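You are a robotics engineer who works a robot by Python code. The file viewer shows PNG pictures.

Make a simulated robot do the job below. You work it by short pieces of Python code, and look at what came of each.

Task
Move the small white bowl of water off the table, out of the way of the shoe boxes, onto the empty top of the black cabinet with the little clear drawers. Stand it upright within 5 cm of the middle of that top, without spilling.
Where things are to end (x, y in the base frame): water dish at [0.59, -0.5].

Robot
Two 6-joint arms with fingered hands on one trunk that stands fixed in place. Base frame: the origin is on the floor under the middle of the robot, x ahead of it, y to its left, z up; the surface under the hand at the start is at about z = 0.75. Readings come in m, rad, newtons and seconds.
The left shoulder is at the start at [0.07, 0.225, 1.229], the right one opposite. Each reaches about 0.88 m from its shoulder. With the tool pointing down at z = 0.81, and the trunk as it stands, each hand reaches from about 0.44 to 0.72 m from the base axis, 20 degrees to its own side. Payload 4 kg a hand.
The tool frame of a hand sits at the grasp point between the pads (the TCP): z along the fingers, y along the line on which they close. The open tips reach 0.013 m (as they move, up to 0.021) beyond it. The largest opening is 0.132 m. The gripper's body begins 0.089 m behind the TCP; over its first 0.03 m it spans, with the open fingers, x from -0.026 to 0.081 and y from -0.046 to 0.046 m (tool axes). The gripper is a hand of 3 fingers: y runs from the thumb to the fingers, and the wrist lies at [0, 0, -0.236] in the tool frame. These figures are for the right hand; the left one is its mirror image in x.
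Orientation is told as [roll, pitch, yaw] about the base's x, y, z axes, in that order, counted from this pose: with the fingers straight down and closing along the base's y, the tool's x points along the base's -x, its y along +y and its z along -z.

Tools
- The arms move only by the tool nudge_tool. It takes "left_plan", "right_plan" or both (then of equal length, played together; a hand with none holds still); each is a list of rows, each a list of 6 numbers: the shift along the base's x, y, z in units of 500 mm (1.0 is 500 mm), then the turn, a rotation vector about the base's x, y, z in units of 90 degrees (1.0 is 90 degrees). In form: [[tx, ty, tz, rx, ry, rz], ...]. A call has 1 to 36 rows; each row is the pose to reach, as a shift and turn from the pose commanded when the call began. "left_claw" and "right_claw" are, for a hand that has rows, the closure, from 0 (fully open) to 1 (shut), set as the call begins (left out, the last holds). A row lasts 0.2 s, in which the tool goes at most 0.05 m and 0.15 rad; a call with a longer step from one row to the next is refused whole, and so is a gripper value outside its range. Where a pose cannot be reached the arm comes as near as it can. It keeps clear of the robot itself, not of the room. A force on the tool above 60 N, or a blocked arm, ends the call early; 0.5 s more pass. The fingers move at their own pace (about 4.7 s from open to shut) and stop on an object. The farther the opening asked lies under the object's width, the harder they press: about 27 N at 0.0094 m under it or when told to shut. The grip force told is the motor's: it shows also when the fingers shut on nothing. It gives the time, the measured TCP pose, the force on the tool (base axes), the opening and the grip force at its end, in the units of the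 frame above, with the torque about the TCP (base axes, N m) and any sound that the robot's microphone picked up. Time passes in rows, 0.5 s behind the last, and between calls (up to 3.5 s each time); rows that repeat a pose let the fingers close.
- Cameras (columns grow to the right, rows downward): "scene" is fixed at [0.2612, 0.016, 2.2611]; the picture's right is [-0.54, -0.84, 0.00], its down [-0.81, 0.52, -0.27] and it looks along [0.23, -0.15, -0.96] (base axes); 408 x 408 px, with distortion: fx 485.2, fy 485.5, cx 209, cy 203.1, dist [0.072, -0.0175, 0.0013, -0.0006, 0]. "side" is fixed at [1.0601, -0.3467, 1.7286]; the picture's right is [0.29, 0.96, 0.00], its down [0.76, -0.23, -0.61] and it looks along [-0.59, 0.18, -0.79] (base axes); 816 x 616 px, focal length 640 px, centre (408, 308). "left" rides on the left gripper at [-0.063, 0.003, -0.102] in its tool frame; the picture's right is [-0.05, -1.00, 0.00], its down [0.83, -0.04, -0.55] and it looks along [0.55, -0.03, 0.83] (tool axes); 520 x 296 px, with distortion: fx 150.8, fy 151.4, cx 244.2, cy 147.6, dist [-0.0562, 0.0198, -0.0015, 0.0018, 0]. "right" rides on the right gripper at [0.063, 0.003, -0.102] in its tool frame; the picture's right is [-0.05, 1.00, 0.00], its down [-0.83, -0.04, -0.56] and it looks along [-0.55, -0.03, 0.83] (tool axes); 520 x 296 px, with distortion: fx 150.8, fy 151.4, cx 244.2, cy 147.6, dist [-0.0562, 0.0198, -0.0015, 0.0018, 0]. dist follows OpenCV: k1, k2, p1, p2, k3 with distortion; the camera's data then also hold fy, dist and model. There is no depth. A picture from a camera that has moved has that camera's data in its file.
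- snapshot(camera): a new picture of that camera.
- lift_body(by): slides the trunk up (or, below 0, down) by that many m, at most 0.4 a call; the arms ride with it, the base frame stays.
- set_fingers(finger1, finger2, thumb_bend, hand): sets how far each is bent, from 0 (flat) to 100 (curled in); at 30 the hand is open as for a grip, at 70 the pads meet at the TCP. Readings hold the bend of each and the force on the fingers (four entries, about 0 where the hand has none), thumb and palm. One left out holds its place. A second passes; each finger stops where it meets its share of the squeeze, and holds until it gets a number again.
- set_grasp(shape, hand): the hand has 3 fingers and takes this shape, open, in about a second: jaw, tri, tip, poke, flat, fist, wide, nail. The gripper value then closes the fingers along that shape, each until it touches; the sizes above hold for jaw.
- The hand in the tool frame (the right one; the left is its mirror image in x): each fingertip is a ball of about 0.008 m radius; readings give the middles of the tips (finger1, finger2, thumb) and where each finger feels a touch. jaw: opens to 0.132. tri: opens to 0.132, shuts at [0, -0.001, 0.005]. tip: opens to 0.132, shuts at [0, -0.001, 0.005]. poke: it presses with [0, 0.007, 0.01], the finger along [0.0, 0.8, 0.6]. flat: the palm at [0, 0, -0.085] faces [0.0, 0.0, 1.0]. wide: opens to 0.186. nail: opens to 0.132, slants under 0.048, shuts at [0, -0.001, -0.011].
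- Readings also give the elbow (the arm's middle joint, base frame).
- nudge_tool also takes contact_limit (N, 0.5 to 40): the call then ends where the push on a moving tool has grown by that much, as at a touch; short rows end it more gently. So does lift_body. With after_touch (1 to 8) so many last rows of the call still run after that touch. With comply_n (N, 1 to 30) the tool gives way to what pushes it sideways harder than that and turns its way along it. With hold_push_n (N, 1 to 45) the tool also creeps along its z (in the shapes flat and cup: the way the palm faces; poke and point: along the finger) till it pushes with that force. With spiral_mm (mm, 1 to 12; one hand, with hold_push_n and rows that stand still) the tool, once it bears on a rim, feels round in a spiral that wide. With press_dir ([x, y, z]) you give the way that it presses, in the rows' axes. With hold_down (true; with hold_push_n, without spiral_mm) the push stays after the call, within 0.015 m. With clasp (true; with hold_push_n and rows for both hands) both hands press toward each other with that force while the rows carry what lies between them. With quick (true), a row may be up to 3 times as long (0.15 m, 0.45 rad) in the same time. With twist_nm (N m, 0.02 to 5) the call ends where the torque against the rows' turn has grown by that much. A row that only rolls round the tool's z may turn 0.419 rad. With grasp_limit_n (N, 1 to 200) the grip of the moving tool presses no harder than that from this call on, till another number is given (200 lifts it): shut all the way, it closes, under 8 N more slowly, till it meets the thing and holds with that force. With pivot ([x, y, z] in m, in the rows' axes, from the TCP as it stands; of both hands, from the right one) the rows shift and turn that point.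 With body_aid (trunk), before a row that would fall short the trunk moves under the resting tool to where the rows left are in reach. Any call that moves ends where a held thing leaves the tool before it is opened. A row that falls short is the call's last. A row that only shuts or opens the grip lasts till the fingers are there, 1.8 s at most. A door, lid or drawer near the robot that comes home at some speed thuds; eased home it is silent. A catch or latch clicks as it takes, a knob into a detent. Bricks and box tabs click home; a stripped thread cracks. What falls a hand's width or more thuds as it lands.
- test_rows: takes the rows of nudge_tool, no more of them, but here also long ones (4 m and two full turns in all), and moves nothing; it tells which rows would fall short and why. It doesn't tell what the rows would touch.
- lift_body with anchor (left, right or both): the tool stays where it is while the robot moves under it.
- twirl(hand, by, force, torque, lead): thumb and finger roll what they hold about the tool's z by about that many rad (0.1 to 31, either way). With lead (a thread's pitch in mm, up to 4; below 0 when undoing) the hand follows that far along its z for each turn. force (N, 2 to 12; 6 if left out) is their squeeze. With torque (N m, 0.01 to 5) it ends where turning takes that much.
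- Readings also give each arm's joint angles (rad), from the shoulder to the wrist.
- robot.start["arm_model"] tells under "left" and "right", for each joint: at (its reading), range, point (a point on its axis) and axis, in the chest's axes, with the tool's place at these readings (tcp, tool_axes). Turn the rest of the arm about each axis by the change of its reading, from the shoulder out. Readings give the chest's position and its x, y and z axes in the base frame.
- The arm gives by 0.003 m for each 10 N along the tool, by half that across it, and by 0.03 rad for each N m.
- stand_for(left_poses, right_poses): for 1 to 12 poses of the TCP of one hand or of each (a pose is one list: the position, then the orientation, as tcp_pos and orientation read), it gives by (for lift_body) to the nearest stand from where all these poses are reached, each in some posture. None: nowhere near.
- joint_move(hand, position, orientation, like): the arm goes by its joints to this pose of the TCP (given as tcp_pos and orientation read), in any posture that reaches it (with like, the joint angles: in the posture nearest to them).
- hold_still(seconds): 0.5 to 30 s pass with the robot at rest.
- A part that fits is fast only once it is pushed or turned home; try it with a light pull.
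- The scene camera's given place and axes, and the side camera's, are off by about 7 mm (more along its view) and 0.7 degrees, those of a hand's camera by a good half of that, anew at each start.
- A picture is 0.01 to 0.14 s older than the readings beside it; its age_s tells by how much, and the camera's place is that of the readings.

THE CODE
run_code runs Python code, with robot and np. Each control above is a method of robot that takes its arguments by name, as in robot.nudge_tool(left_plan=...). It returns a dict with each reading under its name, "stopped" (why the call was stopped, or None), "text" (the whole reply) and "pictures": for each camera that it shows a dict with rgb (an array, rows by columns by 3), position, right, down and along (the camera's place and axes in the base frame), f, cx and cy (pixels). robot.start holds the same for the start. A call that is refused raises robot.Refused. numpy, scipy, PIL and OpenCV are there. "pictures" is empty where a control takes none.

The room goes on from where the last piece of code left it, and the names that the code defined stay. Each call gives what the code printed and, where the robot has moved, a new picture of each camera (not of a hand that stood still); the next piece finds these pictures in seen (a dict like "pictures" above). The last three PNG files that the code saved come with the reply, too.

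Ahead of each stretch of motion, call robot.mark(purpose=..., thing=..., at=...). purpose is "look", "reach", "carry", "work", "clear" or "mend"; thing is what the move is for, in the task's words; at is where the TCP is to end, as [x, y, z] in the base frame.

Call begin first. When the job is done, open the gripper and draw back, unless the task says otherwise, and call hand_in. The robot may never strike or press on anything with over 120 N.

Request:
begin()

```text
The code runs in /workdir/runs/start0.
t: 0.0
left_tcp_pos: [0.5483, 0.2261, 1.2399]
left_orientation: [-0.001, 0.002, 0.0]
left_wrist_force: [-0.2, -1.2, 0.0]
left_torque: [-0.01, 0.02, 0.02]
left_width: 0.1319
left_gripper_force: 0.0
left_shape: jaw
left_bend: [30.0, 30.0, 30.0]
left_finger forces: [0.0, 0.1, 0.0, 0.1, 0.1, 0.2]
left_fingertips: [[-0.0116, 0.0737, 0.0055], [0.0115, 0.0737, 0.0052], [-0.0001, -0.0756, 0.0032]]
left_joint angles: [2.813, 0.0, 0.0, 1.456, 0.0, -1.34, 1.571]
left_elbow: [0.2039, 0.2263, 1.5256]
right_tcp_pos: [0.5476, -0.2248, 1.2407]
right_orientation: [0.0, 0.002, 0.002]
right_wrist_force: [0.4, 0.2, 0.6]
right_torque: [0.01, -0.01, 0.01]
right_width: 0.132
right_gripper_force: 0.0
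right_shape: jaw
right_bend: [30.0, 30.0, 30.0]
right_finger forces: [0.1, 0.1, 0.0, 0.0, 0.0, 0.0]
right_fingertips: [[0.0124, 0.0733, 0.005], [-0.0117, 0.0737, 0.0049], [0.0001, -0.0746, 0.0039]]
right_joint angles: [2.813, 0.0, 0.0, 1.452, 0.0, -1.344, -1.571]
right_elbow: [0.2028, -0.2258, 1.5237]
trunk travel left (down, up): [-0.762, 0.078]
chest position: [0.0234, 0.0, 1.2286]
chest axes: [[0.9998, 0.0, -0.0191], [0.0, 1.0, 0.0], [0.0191, 0.0, 0.9998]]
at 0 s; pictures: scene, right, left, side
```

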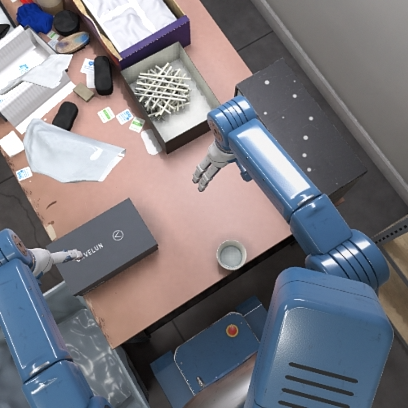

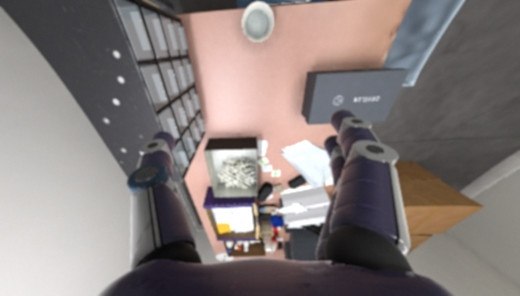

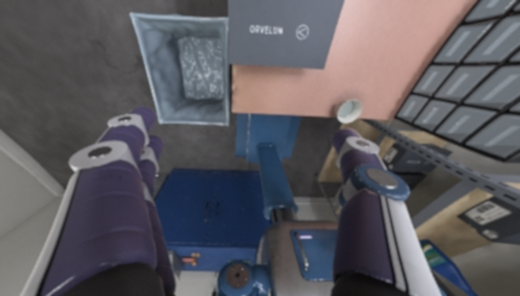

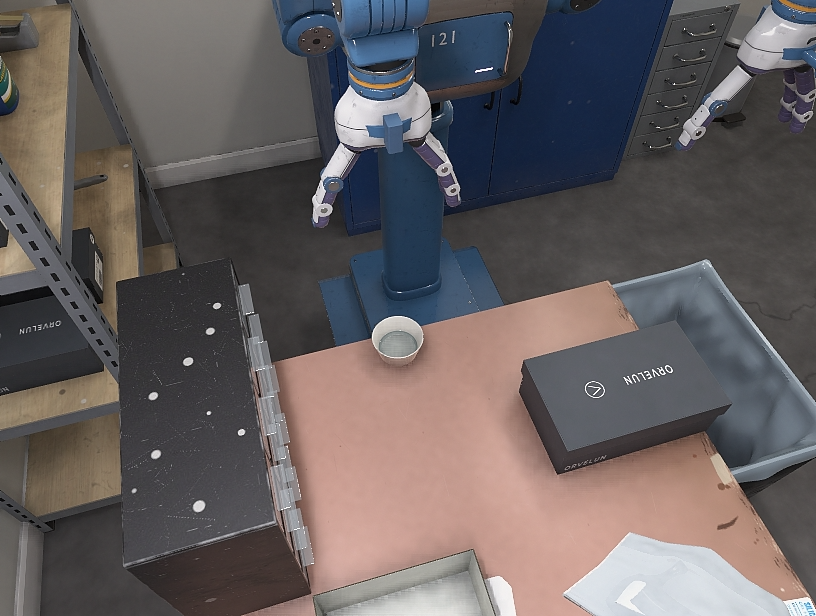

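```python
import cv2, json
from PIL import Image
S=robot.start
print(S.keys())
print(json.dumps(S['arm_model'],default=lambda o:np.array(o).tolist()))
P=S['pictures']
for k,c in P.items():
    print(k,{a:(b if a!='rgb' else b.shape) for a,b in c.items()})
def crop(c,box,s,name):
    im=Image.fromarray(np.array(c['rgb']).astype(np.uint8)).crop(box)
    im=im.resize((im.width*s,im.height*s),Image.BICUBIC); im.save(name)
crop(P['side'],(358,302,438,382),11,'a.png')
crop(P['scene'],(201,225,261,285),14,'b.png')
crop(P['scene'],(210,40,400,260),5,'c.png')
```

```text
dict_keys(['stopped', 'text', 't', 'left_tcp_pos', 'left_orientation', 'left_wrist_force', 'left_torque', 'left_width', 'left_gripper_force', 'left_shape', 'left_bend', 'left_finger forces', 'left_fingertips', 'left_joint angles', 'left_elbow', 'right_tcp_pos', 'right_orientation', 'right_wrist_force', 'right_torque', 'right_width', 'right_gripper_force', 'right_shape', 'right_bend', 'right_finger forces', 'right_fingertips', 'right_joint angles', 'right_elbow', 'trunk travel left (down, up)', 'chest position', 'chest axes', 'pictures', 'arm_model'])
{"left": {"at": [2.81382, 0.00017, 0.0, 1.4556, 0.0, -1.34059, 1.5708], "range": [[-1.15192, 2.96706], [-0.40143, 2.56563], [0.0, 0.0], [0.03491, 2.51327], [-2.86234, 2.86234], [-2.00713, 2.00713], [-3.00197, 3.00197]], "point": [[0.0465, 0.155, 0.0013], [0.0465, 0.225, 0.0013], [0.0759, 0.225, 0.0935], [0.173, 0.225, 0.2996], [0.2785, 0.225, 0.3095], [0.4903, 0.2251, 0.268], [0.4923, 0.2251, 0.213]], "axis": [[0.0, -1.0, 0.0], [-0.9528, 0.0, 0.3037], [0.0, 0.0, 0.0], [0.0, 1.0, -0.0001], [-0.9814, 0.0, 0.1922], [0.0, -1.0, 0.0], [-0.0368, 0.0, 0.9993]], "slides": [false, false, false, false, false, false, false], "tcp": [0.499, 0.225, 0.0318], "tool_axes": [[-0.9993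, 0.0, -0.0368], [0.0, 1.0, 0.0], [0.0368, 0.0, -0.9993]]}, "right": {"at": [2.81434, 0.0, 0.0, 1.45264, 0.0, -1.34408, -1.5708], "range": [[-1.15192, 2.96706], [-0.40143, 2.56563], [0.0, 0.0], [0.03491, 2.51327], [-2.86234, 2.86234], [-2.00713, 2.00713], [-3.00197, 3.00197]], "point": [[0.0465, -0.155, 0.0013], [0.0465, -0.225, 0.0013], [0.0758, -0.225, 0.0936], [0.1729, -0.225, 0.2996], [0.2783, -0.225, 0.3099], [0.4903, -0.225, 0.2691], [0.4923, -0.225, 0.2142]], "axis": [[0.0, -1.0, 0.0], [0.9529, 0.0, -0.3033], [0.0, 0.0, 0.0], [0.0, 1.0, 0.0], [0.982, 0.0, -0.1888], [0.0, -1.0, 0.0], [0.0368, 0.0, -0.9993]], "slides": [false, false, false, false, false, false, false], "tcp": [0.499, -0.225, 0.0329], "tool_axes": [[-0.9993, 0.0, -0.0368], [0.0, 1.0, 0.0], [0.0368, 0.0, -0.9993]]}}
scene {'position': array([0.2612, 0.016 , 2.2611]), 'right': array([-0.542 , -0.8404,  0.    ]), 'down': array([-0.8096,  0.5221, -0.2682]), 'along': array([ 0.2254, -0.1454, -0.9634]), 'f': 485.2, 'cx': 209.0, 'cy': 203.1, 'fy': 485.5, 'dist': array([ 0.072 , -0.0175,  0.0013, -0.0006,  0.    ]), 'model': 'radial', 'age_s': 0.035, 'rgb': (408, 408, 3)}
right {'position': array([ 0.4858, -0.2227,  1.3433]), 'right': array([0.0518, 0.9986, 0.    ]), 'down': array([ 0.8317, -0.0431,  0.5535]), 'along': array([ 0.5527, -0.0287, -0.8328]), 'f': 150.8, 'cx': 244.2, 'cy': 147.6, 'fy': 151.4, 'dist': array([-0.0562,  0.0198, -0.0015,  0.0018,  0.    ]), 'model': 'radial', 'age_s': 0.052, 'rgb': (296, 520, 3)}
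left {'position': array([0.6097, 0.2305, 1.3402]), 'right': array([ 0.0525, -0.9987,  0.0011]), 'down': array([-0.8302, -0.0431,  0.5558]), 'along': array([-0.5551, -0.03  , -0.8313]), 'f': 150.8, 'cx': 244.2, 'cy': 147.6, 'fy': 151.4, 'dist': array([-0.0562,  0.0198, -0.0015,  0.0018,  0.    ]), 'model': 'radial', 'age_s': 0.053, 'rgb': (296, 520, 3)}
side {'position': array([ 1.0601, -0.3467,  1.7286]), 'right': array([0.2872, 0.9579, 0.    ]), 'down': array([ 0.7558, -0.2267, -0.6143]), 'along': array([-0.5884,  0.1764, -0.7891]), 'f': 639.5, 'cx': 408.0, 'cy': 308.0, 'age_s': 0.025, 'rgb': (616, 816, 3)}
at 0 s; pictures: a.png, b.png, c.png
```

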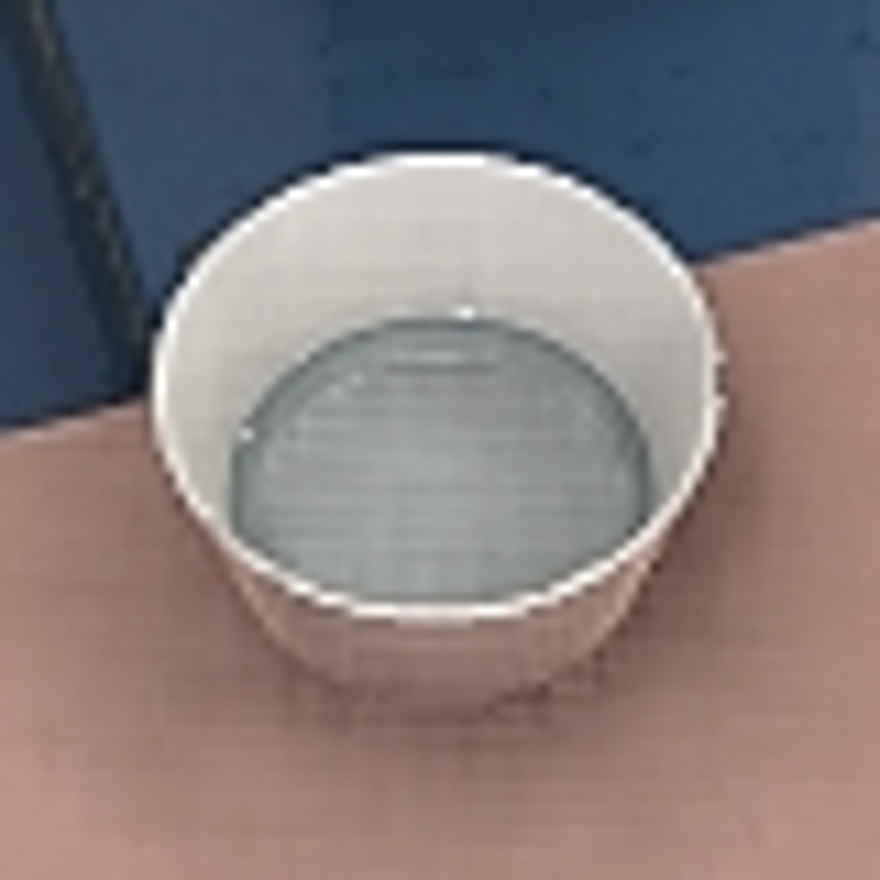

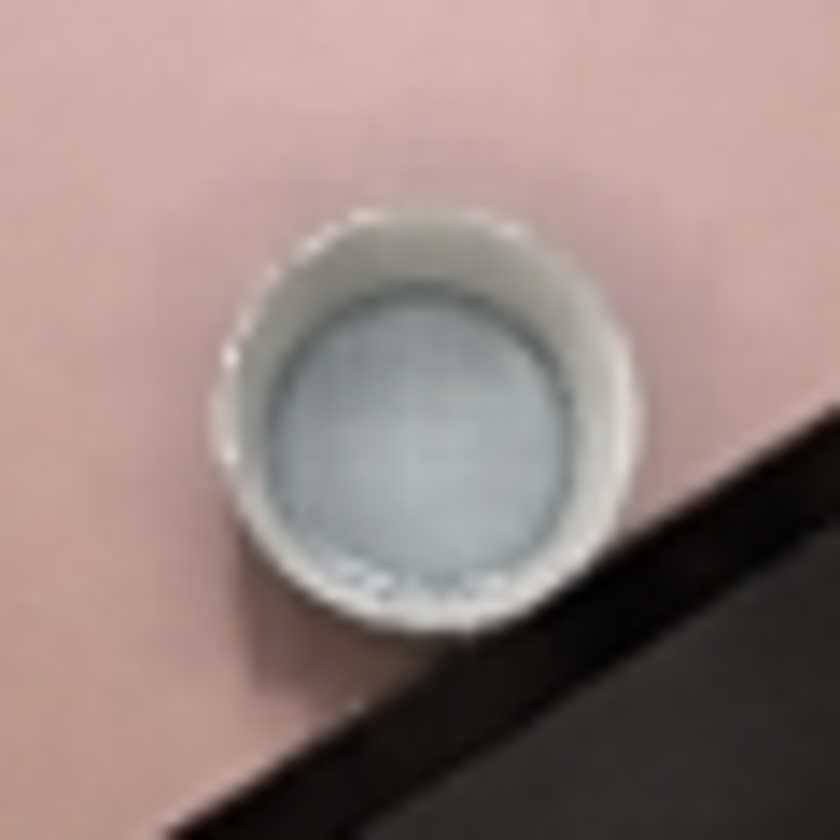

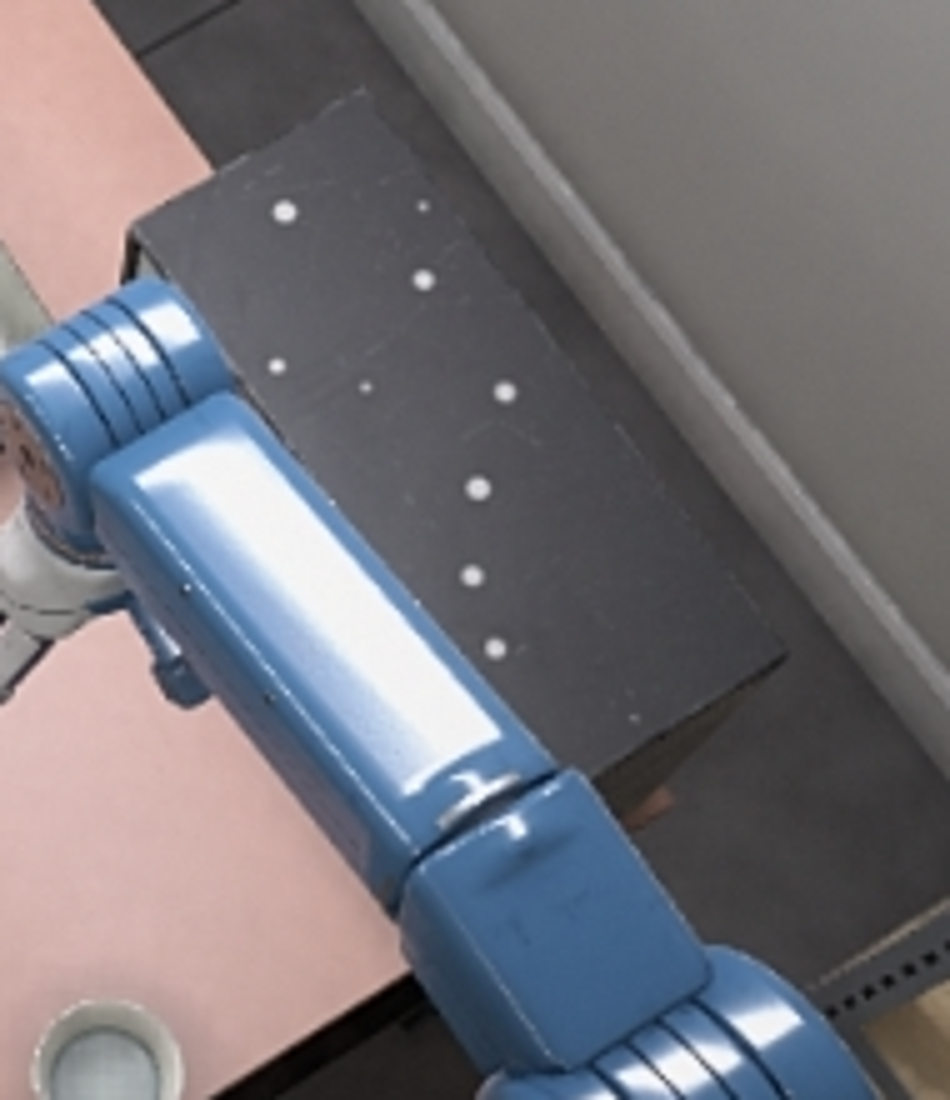

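```python
def KD(c):
    K=np.array([[c['f'],0,c['cx']],[0,c.get('fy',c['f']),c['cy']],[0,0,1.]])
    return K,np.array(c.get('dist',np.zeros(5)),float)
def Rm(c): return np.array([c['right'],c['down'],c['along']],float)
def ray(c,uv):
    K,D=KD(c)
    n=cv2.undistortPointsIter(np.array([[uv]],float),K,D,None,None,(3,100,1e-9))[0,0]
    d=Rm(c).T@np.array([n[0],n[1],1]); return np.array(c['position'],float),d/np.linalg.norm(d)
def proj(c,X):
    K,D=KD(c); X=np.atleast_2d(X).astype(float)
    Y=(X-c['position'])@Rm(c).T
    return cv2.projectPoints(Y,np.zeros(3),np.zeros(3),K,D)[0][:,0]
def onz(c,uv,z):
    o,d=ray(c,uv); return o+d*(z-o[2])/d[2]
def tri(obs):
    A=np.zeros((3,3));b=np.zeros(3);rs=[ray(c,uv) for c,uv in obs]
    for o,d in rs:
        M=np.eye(3)-np.outer(d,d);A+=M;b+=M@o
    X=np.linalg.solve(A,b)
    return X,[float(np.linalg.norm(np.cross(X-o,d)).round(4)) for o,d in rs]
np.set_printoptions(precision=4,suppress=True)
sc,sd,cr,cl=P['scene'],P['side'],P['right'],P['left']
print('rim',tri([(sd,(358+437/11,302+385/11)),(sc,(201+427/14,225+418/14))]))
print('rim4',tri([(sd,(358+437/11,302+385/11)),(sc,(201+427/14,225+418/14)),(cr,(258,21)),(cl,(349.5,110))]))
dots=[((285,212),(199,507)),((423,206),(134.5,491)),((423,280),(156,455)),((277,366),(241.5,433)),((366,387),(209,413.5)),((505,392),(153.5,396.5)),((478,489),(188.5,362)),((472,576),(210.5,331.5)),((495,649),(217.5,306.5)),((365,88),(123,566)),((133,225),(275,523)),((789,655),(117,283))]
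for a,b in dots:
    print(tri([(sc,(210+a[0]/5,40+a[1]/5)),(sd,b)]))
crop(cr,(80,0,300,200),5,'a.png')
crop(cl,(320,80,380,140),14,'b.png')
crop(sd,(0,150,330,616),2,'c.png')
```

```text
rim (array([ 0.4283, -0.1746,  0.8038]), [0.0016, 0.0016])
rim4 (array([ 0.4285, -0.1771,  0.7998]), [0.0033, 0.0035, 0.0087, 0.0097])
(array([ 0.7498, -0.4906,  1.0482]), [0.0001, 0.0001])
(array([ 0.7111, -0.5568,  1.0482]), [0.0001, 0.0001])
(array([ 0.6742, -0.5313,  1.0482]), [0.0006, 0.0006])
(array([ 0.675 , -0.4341,  1.0493]), [0.0002, 0.0002])
(array([ 0.6384, -0.4677,  1.0495]), [0.0004, 0.0004])
(array([ 0.5952, -0.5297,  1.0487]), [0.0007, 0.0007])
(array([ 0.557 , -0.4844,  1.0491]), [0.0009, 0.0009])
(array([ 0.518 , -0.4524,  1.0503]), [0.0011, 0.0011])
(array([ 0.4782, -0.4389,  1.0496]), [0.0013, 0.0013])
(array([ 0.7894, -0.572 ,  1.0469]), [0.0005, 0.0005])
(array([ 0.7899, -0.4153,  1.0466]), [0.0008, 0.0008])
(array([ 0.3928, -0.5684,  1.0455]), [0.002, 0.002])
at 0 s; pictures: a.png, b.png, c.png
```

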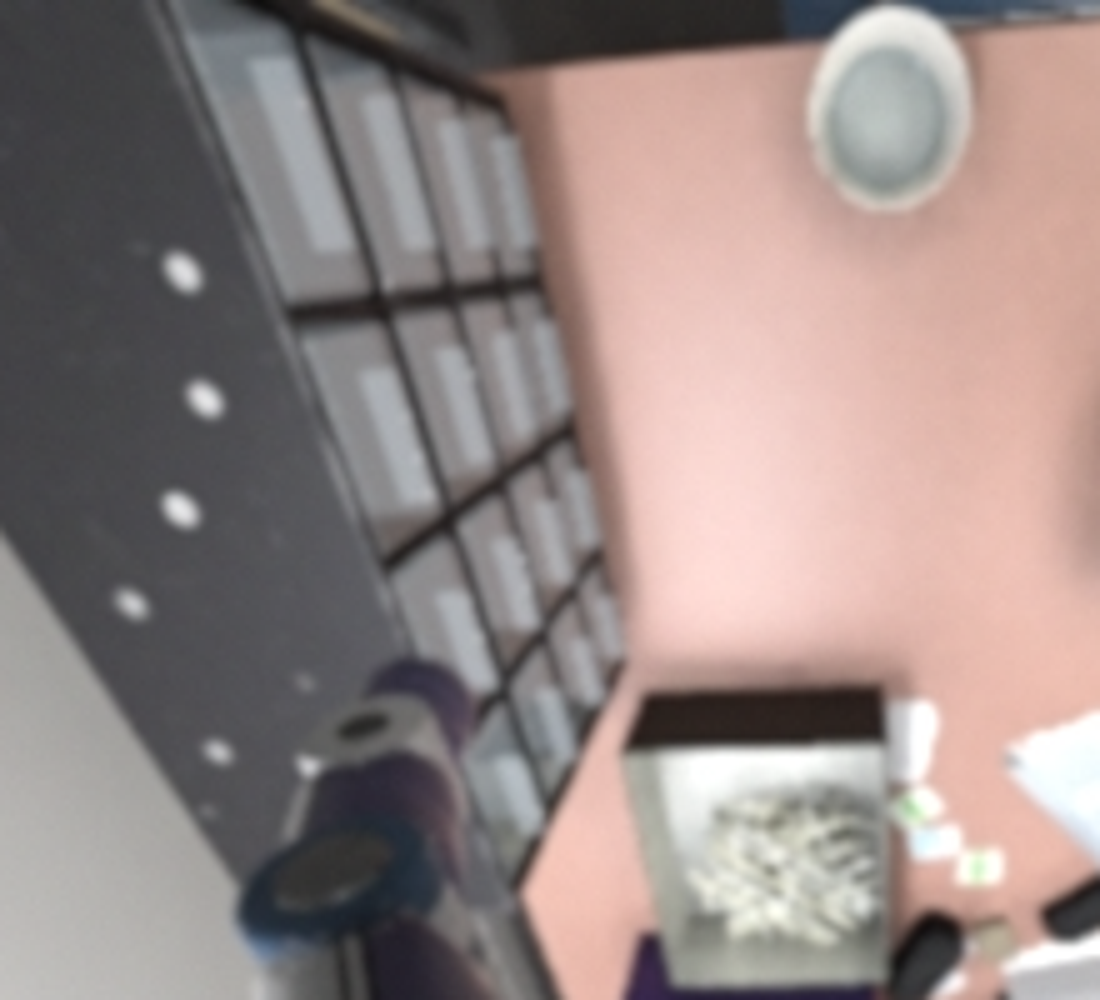

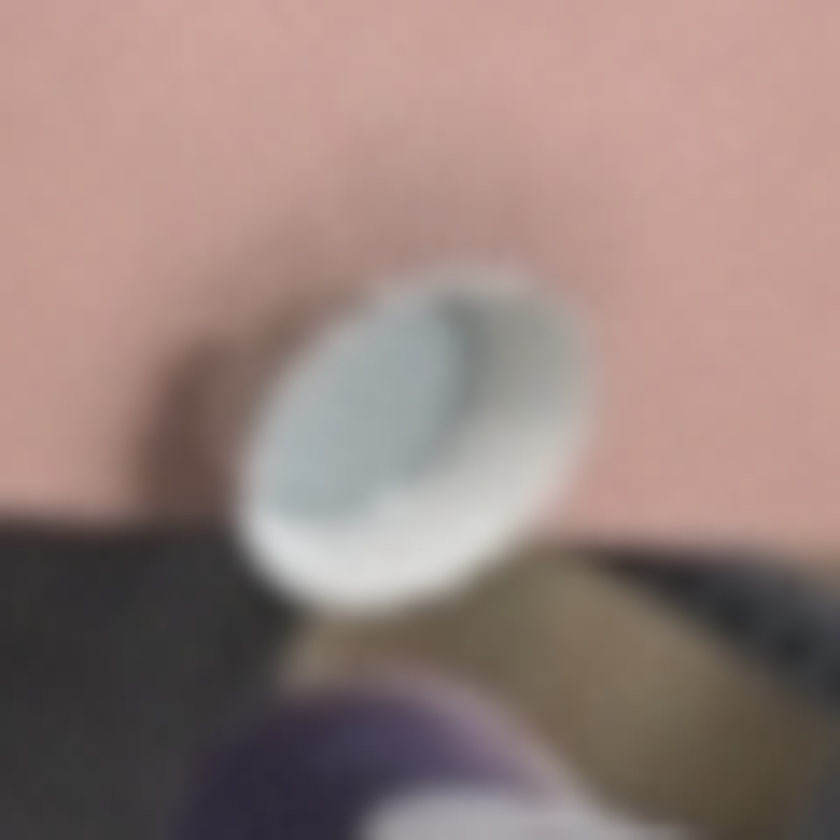

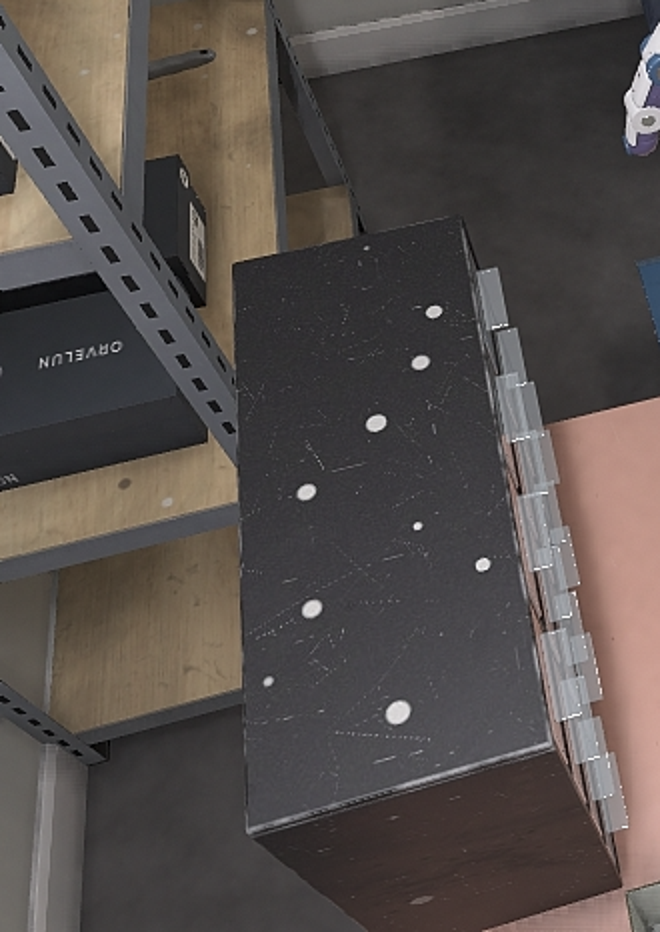

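```python
from scipy.optimize import least_squares
from scipy.spatial.transform import Rotation as Rot
print('wall',onz(sc,(210+400/5,40+60/5),0),onz(sc,(210+940/5,40+780/5),0))
print('table corner',tri([(sc,(113,348)),(sd,(609,282)),(cl,(233,112))]))
print('table corner',tri([(sc,(113,348)),(sd,(609,282))]))
for z in (1.2,1.4,1.5,1.6,1.8): print('shelf in scene',z,onz(sc,(378,243),z),onz(sc,(407,228),z),'| side post',onz(sd,(0,175),z))
for z in (0.6,0.8,1.0): print(onz(sd,(118,365),z))
print('leg',onz(sd,(48,528),0),onz(sd,(180,268),0.1))
rimpts=[(152,390),(437,152),(722,375),(440,620),(240,560),(640,545),(230,225),(650,228)]
Q=np.array([onz(sd,(358+u/11,302+v/11),0.803) for u,v in rimpts])
f=least_squares(lambda p:np.hypot(Q[:,0]-p[0],Q[:,1]-p[1])-p[2],[.43,-.17,.04]);print(f.x,f.fun)
print('bottom near edge',onz(sd,(358+440/11,302+712/11),0.75))
for z in (0.765,0.77,0.775,0.78):
    print(z,onz(sd,(358+230/11,302+495/11),z),onz(sd,(358+653/11,302+490/11),z),onz(sd,(358+440/11,302+316/11),z))
crop(sd,(290,50,480,240),5,'a.png')
crop(sd,(660,0,816,160),6,'b.png')
crop(cl,(300,0,520,296),4,'c.png')
print(robot.stand_for(right_poses=[[0.428,-0.175,0.79,0,0,0],[0.428,-0.175,0.9,0,0,0],[0.46,-0.25,1.13,0,0,0],[0.59,-0.5,1.13,0,0,0],[0.59,-0.5,1.08,0,0,0],[0.59,-0.5,1.2,0,0,0]]))
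p0=np.array(S['right_tcp_pos'])
W=[[0.428,-0.175,0.9],[0.428,-0.175,0.785],[0.428,-0.175,0.9],[0.47,-0.26,1.13],[0.59,-0.497,1.14],[0.59,-0.497,1.08],[0.59,-0.497,1.2]]
print(robot.test_rows(right_plan=[list((np.array(w)-p0)/0.5)+[0,0,0] for w in W]))
```

```text
wall [ 1.2518 -1.1294  0.    ] [ 0.3276 -1.1088  0.    ]
table corner (array([0.3941, 0.2642, 0.7679]), [0.0006, 0.0015, 0.0013])
table corner (array([0.394 , 0.2653, 0.7667]), [0.0008, 0.0008])
shelf in scene 1.2 [ 0.2314 -0.4075  1.2   ] [ 0.2239 -0.4818  1.2   ] | side post [ 0.3177 -0.6565  1.2   ]
shelf in scene 1.4 [ 0.237  -0.3277  1.4   ] [ 0.231 -0.388  1.4  ] | side post [ 0.5986 -0.5393  1.4   ]
shelf in scene 1.5 [ 0.2398 -0.2878  1.5   ] [ 0.2345 -0.341   1.5   ] | side post [ 0.739  -0.4807  1.5   ]
shelf in scene 1.6 [ 0.2426 -0.2479  1.6   ] [ 0.238  -0.2941  1.6   ] | side post [ 0.8795 -0.4221  1.6   ]
shelf in scene 1.8 [ 0.2483 -0.168   1.8   ] [ 0.245  -0.2003  1.8   ] | side post [ 1.1604 -0.3049  1.8   ]
[ 0.1891 -0.7188  0.6   ]
[ 0.3434 -0.6528  0.8   ]
[ 0.4978 -0.5869  1.    ]
leg [ 0.2133 -1.1084  0.    ] [-0.5411 -0.6742  0.1   ]
[ 0.426  -0.1758  0.0461] [-0.0003  0.      0.      0.0001  0.0003 -0.0004  0.      0.0001]
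bottom near edge [ 0.4542 -0.184   0.75  ]
0.765 [ 0.4127 -0.208   0.765 ] [ 0.4318 -0.1405  0.765 ] [ 0.3875 -0.1645  0.765 ]
0.77 [ 0.416  -0.2087  0.77  ] [ 0.4351 -0.1416  0.77  ] [ 0.391  -0.1654  0.77  ]
0.775 [ 0.4194 -0.2094  0.775 ] [ 0.4383 -0.1427  0.775 ] [ 0.3945 -0.1664  0.775 ]
0.78 [ 0.4227 -0.2101  0.78  ] [ 0.4416 -0.1437  0.78  ] [ 0.398  -0.1673  0.78  ]
{'stopped': None, 'text': 'by: None', 'by': None, 'pictures': {}}
{'stopped': None, 'text': "right hand would fall short: row 1, 3 (row 1: the arm would meet the robot's body; short by 0.021 m and 0.0 rad; another posture of the arm reaches the last pose; with body_aid the robot looks for a place from which the rows are in reach)\nright fingertips at the last pose, as now bent (base frame): [[0.575, -0.423, 1.195], [0.599, -0.423, 1.195], [0.587, -0.572, 1.196]]", 'right hand would fall short': "row 1, 3 (row 1: the arm would meet the robot's body; short by 0.021 m and 0.0 rad; another posture of the arm reaches the last pose; with body_aid the robot looks for a place from which the rows are in reach)", 'right fingertips at the last pose, as now bent (base frame)': [[0.575, -0.423, 1.195], [0.599, -0.423, 1.195], [0.587, -0.572, 1.196]], 'pictures': {}}
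at 0 s; pictures: scene, side, a.png, b.png, c.png
```

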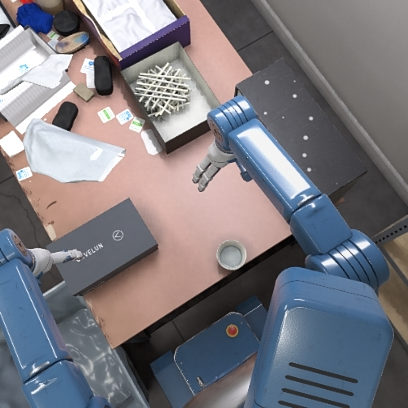

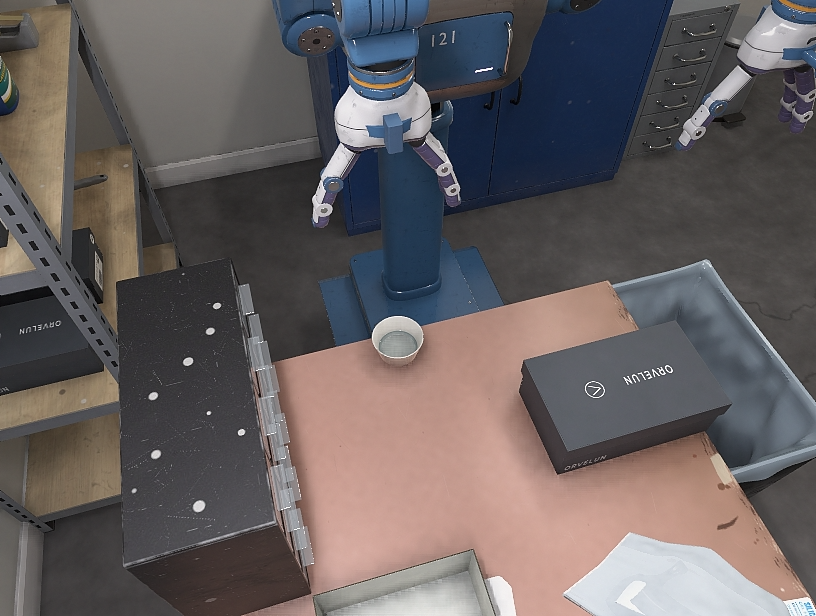

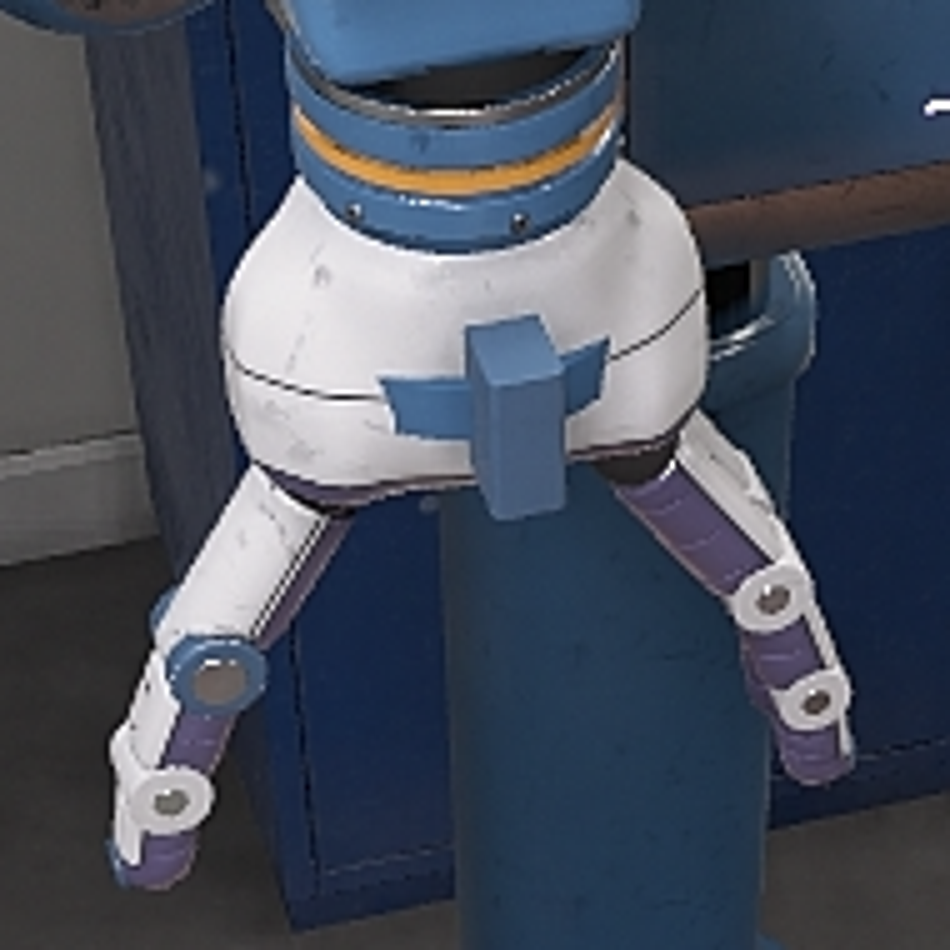

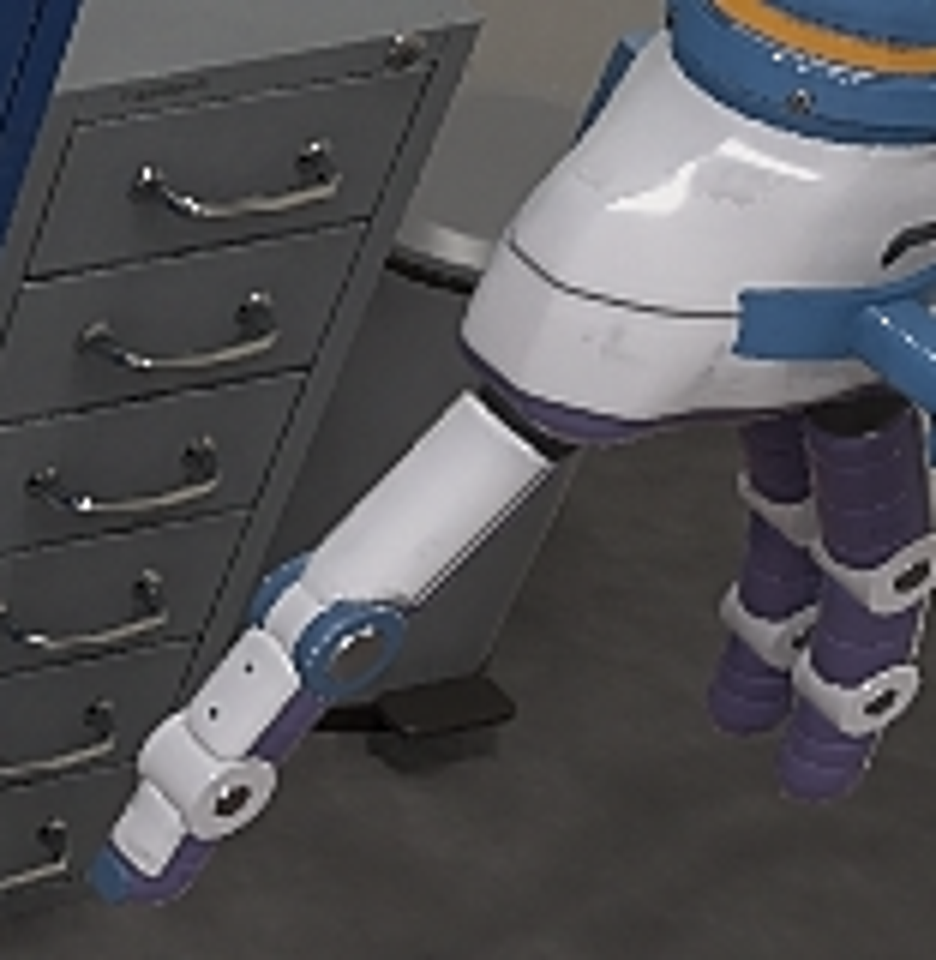

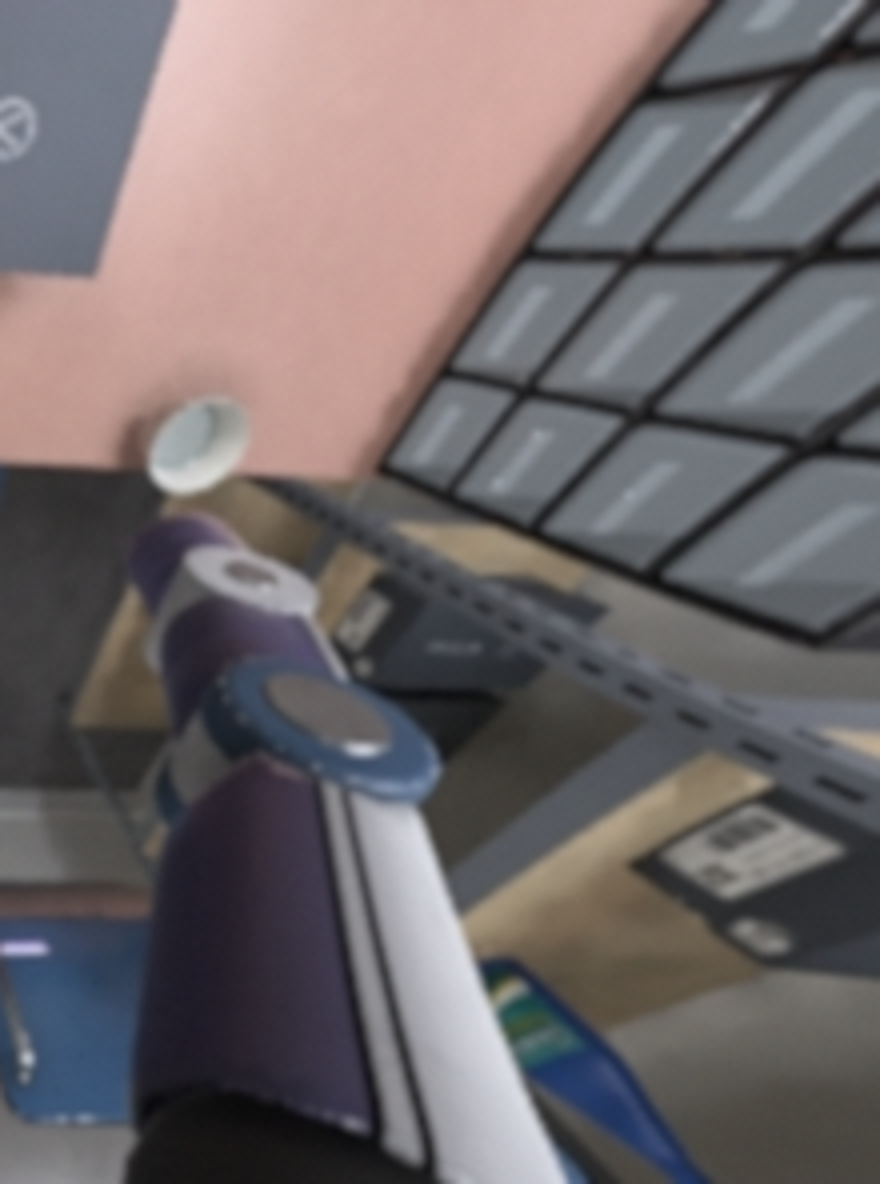

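```python
def T(W,rot=(0,0,0),p=None):
    p=p0 if p is None else p
    r=robot.test_rows(right_plan=[[float(a) for a in (np.array(w)-p)/0.5]+[float(a) for a in rot] for w in W])
    return r['text'].split('\n')[0]
for w in [[0.428,-0.175,z] for z in (0.77,0.785,0.8,0.82,0.84,0.86)]+[[0.42,-0.175,0.785],[0.41,-0.175,0.785],[0.428,-0.165,0.785],[0.44,-0.175,0.85],[0.45,-0.175,0.85],[0.45,-0.175,0.9],[0.428,-0.2,0.9],[0.428,-0.225,0.9],[0.46,-0.2,1.0],[0.48,-0.2,1.0],[0.48,-0.2,1.1]]:
    print(w,T([[0.52,-0.2,0.95],w]))
```

```text
[0.428, -0.175, 0.77] every row is in reach
[0.428, -0.175, 0.785] every row is in reach
[0.428, -0.175, 0.8] every row is in reach
[0.428, -0.175, 0.82] every row is in reach
[0.428, -0.175, 0.84] every row is in reach
[0.428, -0.175, 0.86] every row is in reach
[0.42, -0.175, 0.785] every row is in reach
[0.41, -0.175, 0.785] every row is in reach
[0.428, -0.165, 0.785] every row is in reach
[0.44, -0.175, 0.85] every row is in reach
[0.45, -0.175, 0.85] every row is in reach
[0.45, -0.175, 0.9] every row is in reach
[0.428, -0.2, 0.9] every row is in reach
[0.428, -0.225, 0.9] every row is in reach
[0.46, -0.2, 1.0] every row is in reach
[0.48, -0.2, 1.0] every row is in reach
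[0.48, -0.2, 1.1] every row is in reach
at 0 s; pictures: scene, side
```

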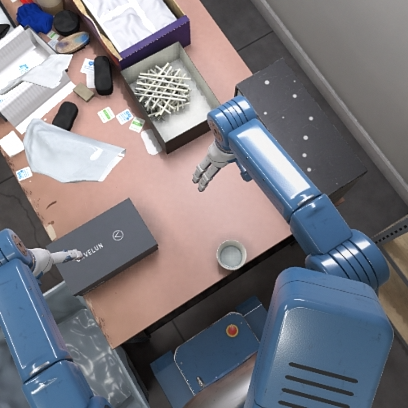

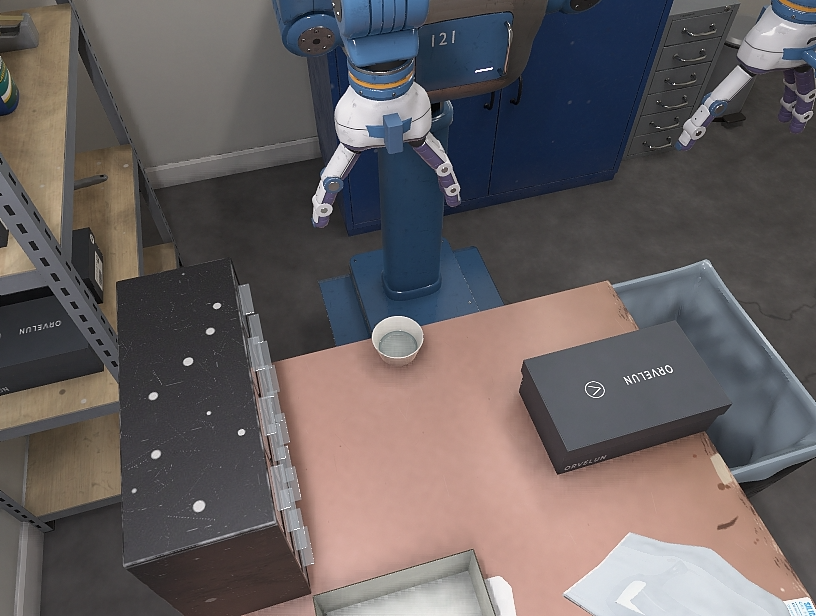

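```python
from scipy.special import comb
def bez(C,n,ramp=0.35):
    C=np.array(C,float);k=len(C)-1;u=np.linspace(0,1,2001)
    B=sum(comb(k,i)*(u**i*(1-u)**(k-i))[:,None]*C[i] for i in range(k+1))
    L=np.r_[0,np.cumsum(np.linalg.norm(np.diff(B,axis=0),axis=1))]
    v=np.sin(np.pi/2*np.clip(np.minimum(u,1-u)/ramp,0,1))**2
    s=np.cumsum(v);s/=s[-1]
    si=np.interp(np.arange(1,n+1)/n,u,s)*L[-1]
    return np.stack([np.interp(si,L,B[:,j]) for j in range(3)],1)
def rows(W,p): return [[float(a) for a in (np.array(w)-p)/0.5]+[0.,0.,0.] for w in W]
M=S['arm_model']['right'];CP=np.array(S['chest position']);CA=np.array(S['chest axes']).T
def fk(q):
    R=np.eye(3);t=np.zeros(3);pts=[]
    for i in range(7):
        a=np.array(M['axis'][i]);p=np.array(M['point'][i]);pts.append(CP+CA@(R@p+t))
        Ri=Rot.from_rotvec(a*(q[i]-M['at'][i])).as_matrix();ti=p-Ri@p
        t=R@ti+t;R=R@Ri
    return CP+CA@(R@np.array(M['tcp'])+t),CA@R@np.array(M['tool_axes']).T,pts
print(fk(M['at'])[:2])
R0=np.diag([-1.,1,-1])
def ik(p,q):
    def f(x):
        a,R,_=fk(x);return np.r_[a-p,0.3*Rot.from_matrix(R@R0.T).as_rotvec(),x[2]]
    return least_squares(f,q).x
pre=np.array([0.432,-0.177,0.855])
A=bez([p0,[0.50,-0.21,1.08],[0.445,-0.182,0.93],pre],13,0.3)
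g=np.array([0.427,-0.176,0.785])
Cc=bez([g,g+[0,0,0.10],[0.52,-0.2,1.0],[0.52,-0.19,1.22],[0.59,-0.42,1.19],[0.59,-0.497,1.17],[0.59,-0.497,1.11]],34,0.3)
q=np.array(M['at'])
for w in list(A)+[g]+list(Cc):
    q=ik(w,q);print(w,q.round(2),fk(q)[2][3].round(2))
print(np.linalg.norm(np.diff(A,axis=0),axis=1).max(),np.linalg.norm(np.diff(Cc,axis=0),axis=1).max())
print(T(list(A)+[g]+list(Cc[1::2])))
```

```text
(array([ 0.5229, -0.225 ,  1.252 ]), array([[-0.9998,  0.    ,  0.0177],
       [ 0.    ,  1.    ,  0.    ],
       [-0.0177,  0.    , -0.9998]]))
[ 0.5469 -0.2246  1.2385] [ 2.72 -0.    0.    1.35  0.   -1.36 -1.57] [ 0.23 -0.22  1.51]
[ 0.5428 -0.2233  1.2245] [ 2.72 -0.    0.    1.41  0.   -1.32 -1.57] [ 0.23 -0.22  1.51]
[ 0.5336 -0.2202  1.1943] [ 2.73 -0.01  0.    1.52  0.01 -1.22 -1.57] [ 0.23 -0.22  1.51]
[ 0.5209 -0.2155  1.1536] [ 2.73 -0.03 -0.    1.65  0.03 -1.08 -1.57] [ 0.23 -0.22  1.51]
[ 0.5075 -0.2103  1.1114] [ 2.71 -0.05  0.    1.76  0.06 -0.95 -1.58] [ 0.23 -0.21  1.51]
[ 0.494  -0.2047  1.0693] [ 2.67 -0.08  0.    1.86  0.1  -0.81 -1.6 ] [ 0.24 -0.2   1.5 ]
[ 0.4805 -0.1989  1.0272] [ 2.61 -0.11 -0.    1.93  0.15 -0.68 -1.63] [ 0.26 -0.19  1.49]
[ 0.4672 -0.1929  0.9851] [ 2.54 -0.15 -0.    1.99  0.23 -0.56 -1.68] [ 0.27 -0.18  1.48]
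[ 0.4543 -0.187   0.9429] [ 2.45 -0.18  0.    2.03  0.34 -0.44 -1.76] [ 0.29 -0.17  1.45]
[ 0.4427 -0.1817  0.9019] [ 2.35 -0.21  0.    2.04  0.47 -0.33 -1.87] [ 0.32 -0.16  1.43]
[ 0.4353 -0.1783  0.8715] [ 2.27 -0.23  0.    2.03  0.59 -0.26 -1.97] [ 0.33 -0.15  1.41]
[ 0.4324 -0.1772  0.8573] [ 2.23 -0.23 -0.    2.03  0.64 -0.23 -2.02] [ 0.34 -0.15  1.4 ]
[ 0.432 -0.177  0.855] [ 2.22 -0.23 -0.    2.02  0.65 -0.23 -2.02] [ 0.34 -0.15  1.4 ]
[ 0.427 -0.176  0.785] [ 2.   -0.2   0.    1.92  0.85 -0.11 -2.23] [ 0.37 -0.16  1.33]
[ 0.427  -0.176   0.7852] [ 2.   -0.2   0.    1.92  0.85 -0.11 -2.23] [ 0.37 -0.16  1.33]
[ 0.427  -0.176   0.7867] [ 2.01 -0.2   0.    1.92  0.84 -0.12 -2.23] [ 0.37 -0.16  1.34]
[ 0.4271 -0.176   0.7905] [ 2.02 -0.21 -0.    1.93  0.83 -0.12 -2.21] [ 0.37 -0.16  1.34]
[ 0.4276 -0.1761  0.7976] [ 2.04 -0.21 -0.    1.94  0.81 -0.13 -2.19] [ 0.36 -0.16  1.35]
[ 0.4289 -0.1765  0.8085] [ 2.08 -0.21 -0.    1.96  0.76 -0.15 -2.14] [ 0.36 -0.16  1.36]
[ 0.4315 -0.1772  0.8234] [ 2.12 -0.21  0.    1.98  0.7  -0.17 -2.08] [ 0.35 -0.16  1.37]
[ 0.4359 -0.1784  0.8418] [ 2.18 -0.21 -0.    1.99  0.61 -0.21 -2.  ] [ 0.35 -0.16  1.38]
[ 0.442  -0.1802  0.8634] [ 2.23 -0.21 -0.    2.    0.52 -0.26 -1.91] [ 0.34 -0.16  1.4 ]
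[ 0.4494 -0.1827  0.8871] [ 2.3  -0.2  -0.    2.    0.43 -0.31 -1.83] [ 0.33 -0.16  1.42]
[ 0.4577 -0.1861  0.912 ] [ 2.36 -0.18 -0.    1.99  0.35 -0.38 -1.77] [ 0.32 -0.17  1.43]
[ 0.4662 -0.1904  0.9371] [ 2.42 -0.15  0.    1.98  0.27 -0.45 -1.71] [ 0.3  -0.18  1.45]
[ 0.4748 -0.1957  0.962 ] [ 2.47 -0.13  0.    1.96  0.2  -0.51 -1.67] [ 0.29 -0.18  1.46]
[ 0.4833 -0.2022  0.9865] [ 2.51 -0.1  -0.    1.93  0.14 -0.59 -1.63] [ 0.28 -0.19  1.47]
[ 0.4918 -0.2101  1.0107] [ 2.55 -0.06 -0.    1.89  0.08 -0.66 -1.6 ] [ 0.27 -0.21  1.48]
[ 0.5003 -0.2197  1.0343] [ 2.58 -0.02  0.    1.85  0.03 -0.73 -1.58] [ 0.27 -0.22  1.49]
[ 0.5088 -0.2312  1.057 ] [ 2.61  0.02  0.    1.81 -0.03 -0.8  -1.56] [ 0.26 -0.23  1.49]
[ 0.5172 -0.2446  1.0786] [ 2.63  0.07 -0.    1.75 -0.08 -0.88 -1.56] [ 0.25 -0.25  1.49]
[ 0.5256 -0.2603  1.0986] [ 2.64  0.11  0.    1.69 -0.12 -0.95 -1.55] [ 0.25 -0.26  1.5 ]
[ 0.5339 -0.2783  1.1168] [ 2.64  0.16 -0.    1.63 -0.17 -1.02 -1.56] [ 0.25 -0.28  1.49]
[ 0.542  -0.2984  1.1325] [ 2.64  0.21 -0.    1.56 -0.21 -1.08 -1.57] [ 0.25 -0.29  1.49]
[ 0.5499 -0.3205  1.1455] [ 2.63  0.25 -0.    1.48 -0.24 -1.14 -1.6 ] [ 0.25 -0.31  1.49]
[ 0.5575 -0.3442  1.1555] [ 2.61  0.3   0.    1.4  -0.28 -1.2  -1.62] [ 0.25 -0.32  1.48]
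[ 0.5646 -0.3691  1.1622] [ 2.58  0.34  0.    1.32 -0.3  -1.25 -1.66] [ 0.26 -0.33  1.47]
[ 0.5713 -0.3949  1.1654] [ 2.55  0.38  0.    1.23 -0.33 -1.3  -1.7 ] [ 0.26 -0.35  1.46]
[ 0.5773 -0.4206  1.1651] [ 2.51  0.42 -0.    1.14 -0.34 -1.33 -1.74] [ 0.27 -0.36  1.45]
[ 0.5823 -0.4447  1.161 ] [ 2.46  0.45 -0.    1.06 -0.35 -1.36 -1.79] [ 0.28 -0.37  1.44]
[ 0.5861 -0.4655  1.1537] [ 2.41  0.48 -0.    0.99 -0.36 -1.38 -1.83] [ 0.28 -0.37  1.42]
[ 0.5885 -0.4813  1.1436] [ 2.37  0.5   0.    0.94 -0.36 -1.38 -1.86] [ 0.29 -0.38  1.41]
[ 0.5896 -0.4911  1.1323] [ 2.35  0.52 -0.    0.92 -0.36 -1.37 -1.88] [ 0.29 -0.38  1.4 ]
[ 0.5899 -0.4954  1.1224] [ 2.33  0.53  0.    0.92 -0.36 -1.35 -1.89] [ 0.29 -0.39  1.4 ]
[ 0.59   -0.4967  1.1154] [ 2.32  0.53  0.    0.93 -0.36 -1.34 -1.89] [ 0.29 -0.39  1.4 ]
[ 0.59   -0.497   1.1116] [ 2.32  0.53  0.    0.93 -0.36 -1.33 -1.89] [ 0.29 -0.39  1.4 ]
[ 0.59   -0.497   1.1102] [ 2.32  0.53 -0.    0.93 -0.36 -1.33 -1.89] [ 0.29 -0.39  1.4 ]
[ 0.59  -0.497  1.11 ] [ 2.32  0.53  0.    0.93 -0.36 -1.33 -1.89] [ 0.29 -0.39  1.4 ]
0.044581062338138744 0.026823213702211492
every row is in reach
at 0 s; pictures: scene, side
```

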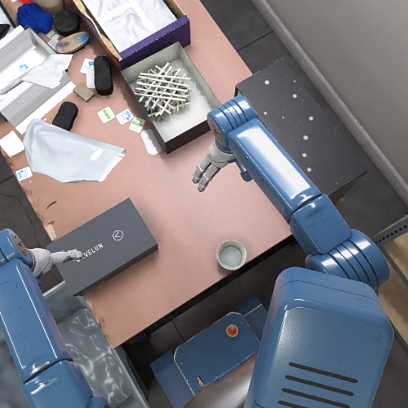

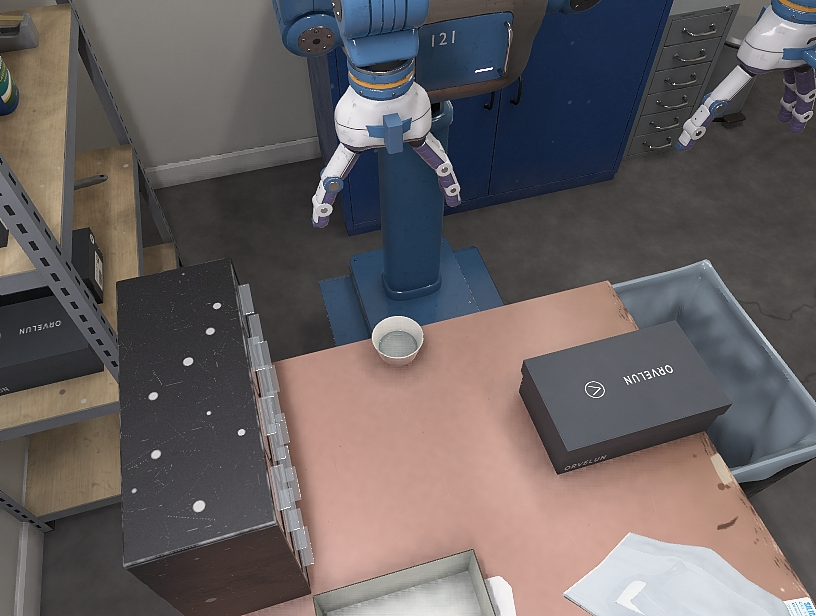

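```python
robot.mark(purpose="reach",thing="small white bowl of water",at=[0.427,-0.176,0.785])
r=robot.nudge_tool(right_plan=rows(A,p0),right_claw=0)
print(r['text'])
P1=r['pictures']; print(P1.keys())
```

```text
t: 3.6
left_tcp_pos: [0.5462, 0.2259, 1.2393]
left_orientation: [-0.001, 0.004, 0.0]
left_wrist_force: [0.0, -0.4, 1.1]
left_torque: [0.0, -0.01, 0.02]
left_width: 0.1319
left_gripper_force: 0.1
left_shape: jaw
left_bend: [30.0, 30.0, 30.0]
left_finger forces: [0.0, 0.1, 0.0, 0.0, 0.0, 0.1]
left_fingertips: [[-0.0116, 0.0737, 0.0055], [0.0115, 0.0737, 0.0052], [-0.0001, -0.0756, 0.0032]]
left_joint angles: [2.812, 0.0, 0.0, 1.456, 0.0, -1.34, 1.571]
left_elbow: [0.2039, 0.2263, 1.5256]
right_tcp_pos: [0.4315, -0.1774, 0.856]
right_orientation: [-0.008, 0.019, -0.004]
right_wrist_force: [0.2, 0.2, -0.2]
right_torque: [-0.04, -0.01, -0.01]
right_width: 0.132
right_gripper_force: 0.1
right_shape: jaw
right_bend: [30.0, 30.0, 30.0]
right_finger forces: [0.0, 0.0, 0.0, 0.0, 0.0, 0.1]
right_fingertips: [[0.0124, 0.0733, 0.005], [-0.0117, 0.0737, 0.0049], [0.0001, -0.0746, 0.0039]]
right_joint angles: [2.269, -0.265, 0.0, 2.103, 0.834, -0.218, -2.185]
right_elbow: [0.3279, -0.1422, 1.4061]
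right joints allow a turn about the tool's z of: [5.061, -0.873]
trunk travel left (down, up): [-0.762, 0.078]
chest position: [0.0231, 0.001, 1.2283]
chest axes: [[0.9998, 0.0, -0.0192], [0.0, 1.0, 0.0], [0.0192, 0.0, 0.9998]]
dict_keys([])
at 4 s; pictures: scene, right, side
```

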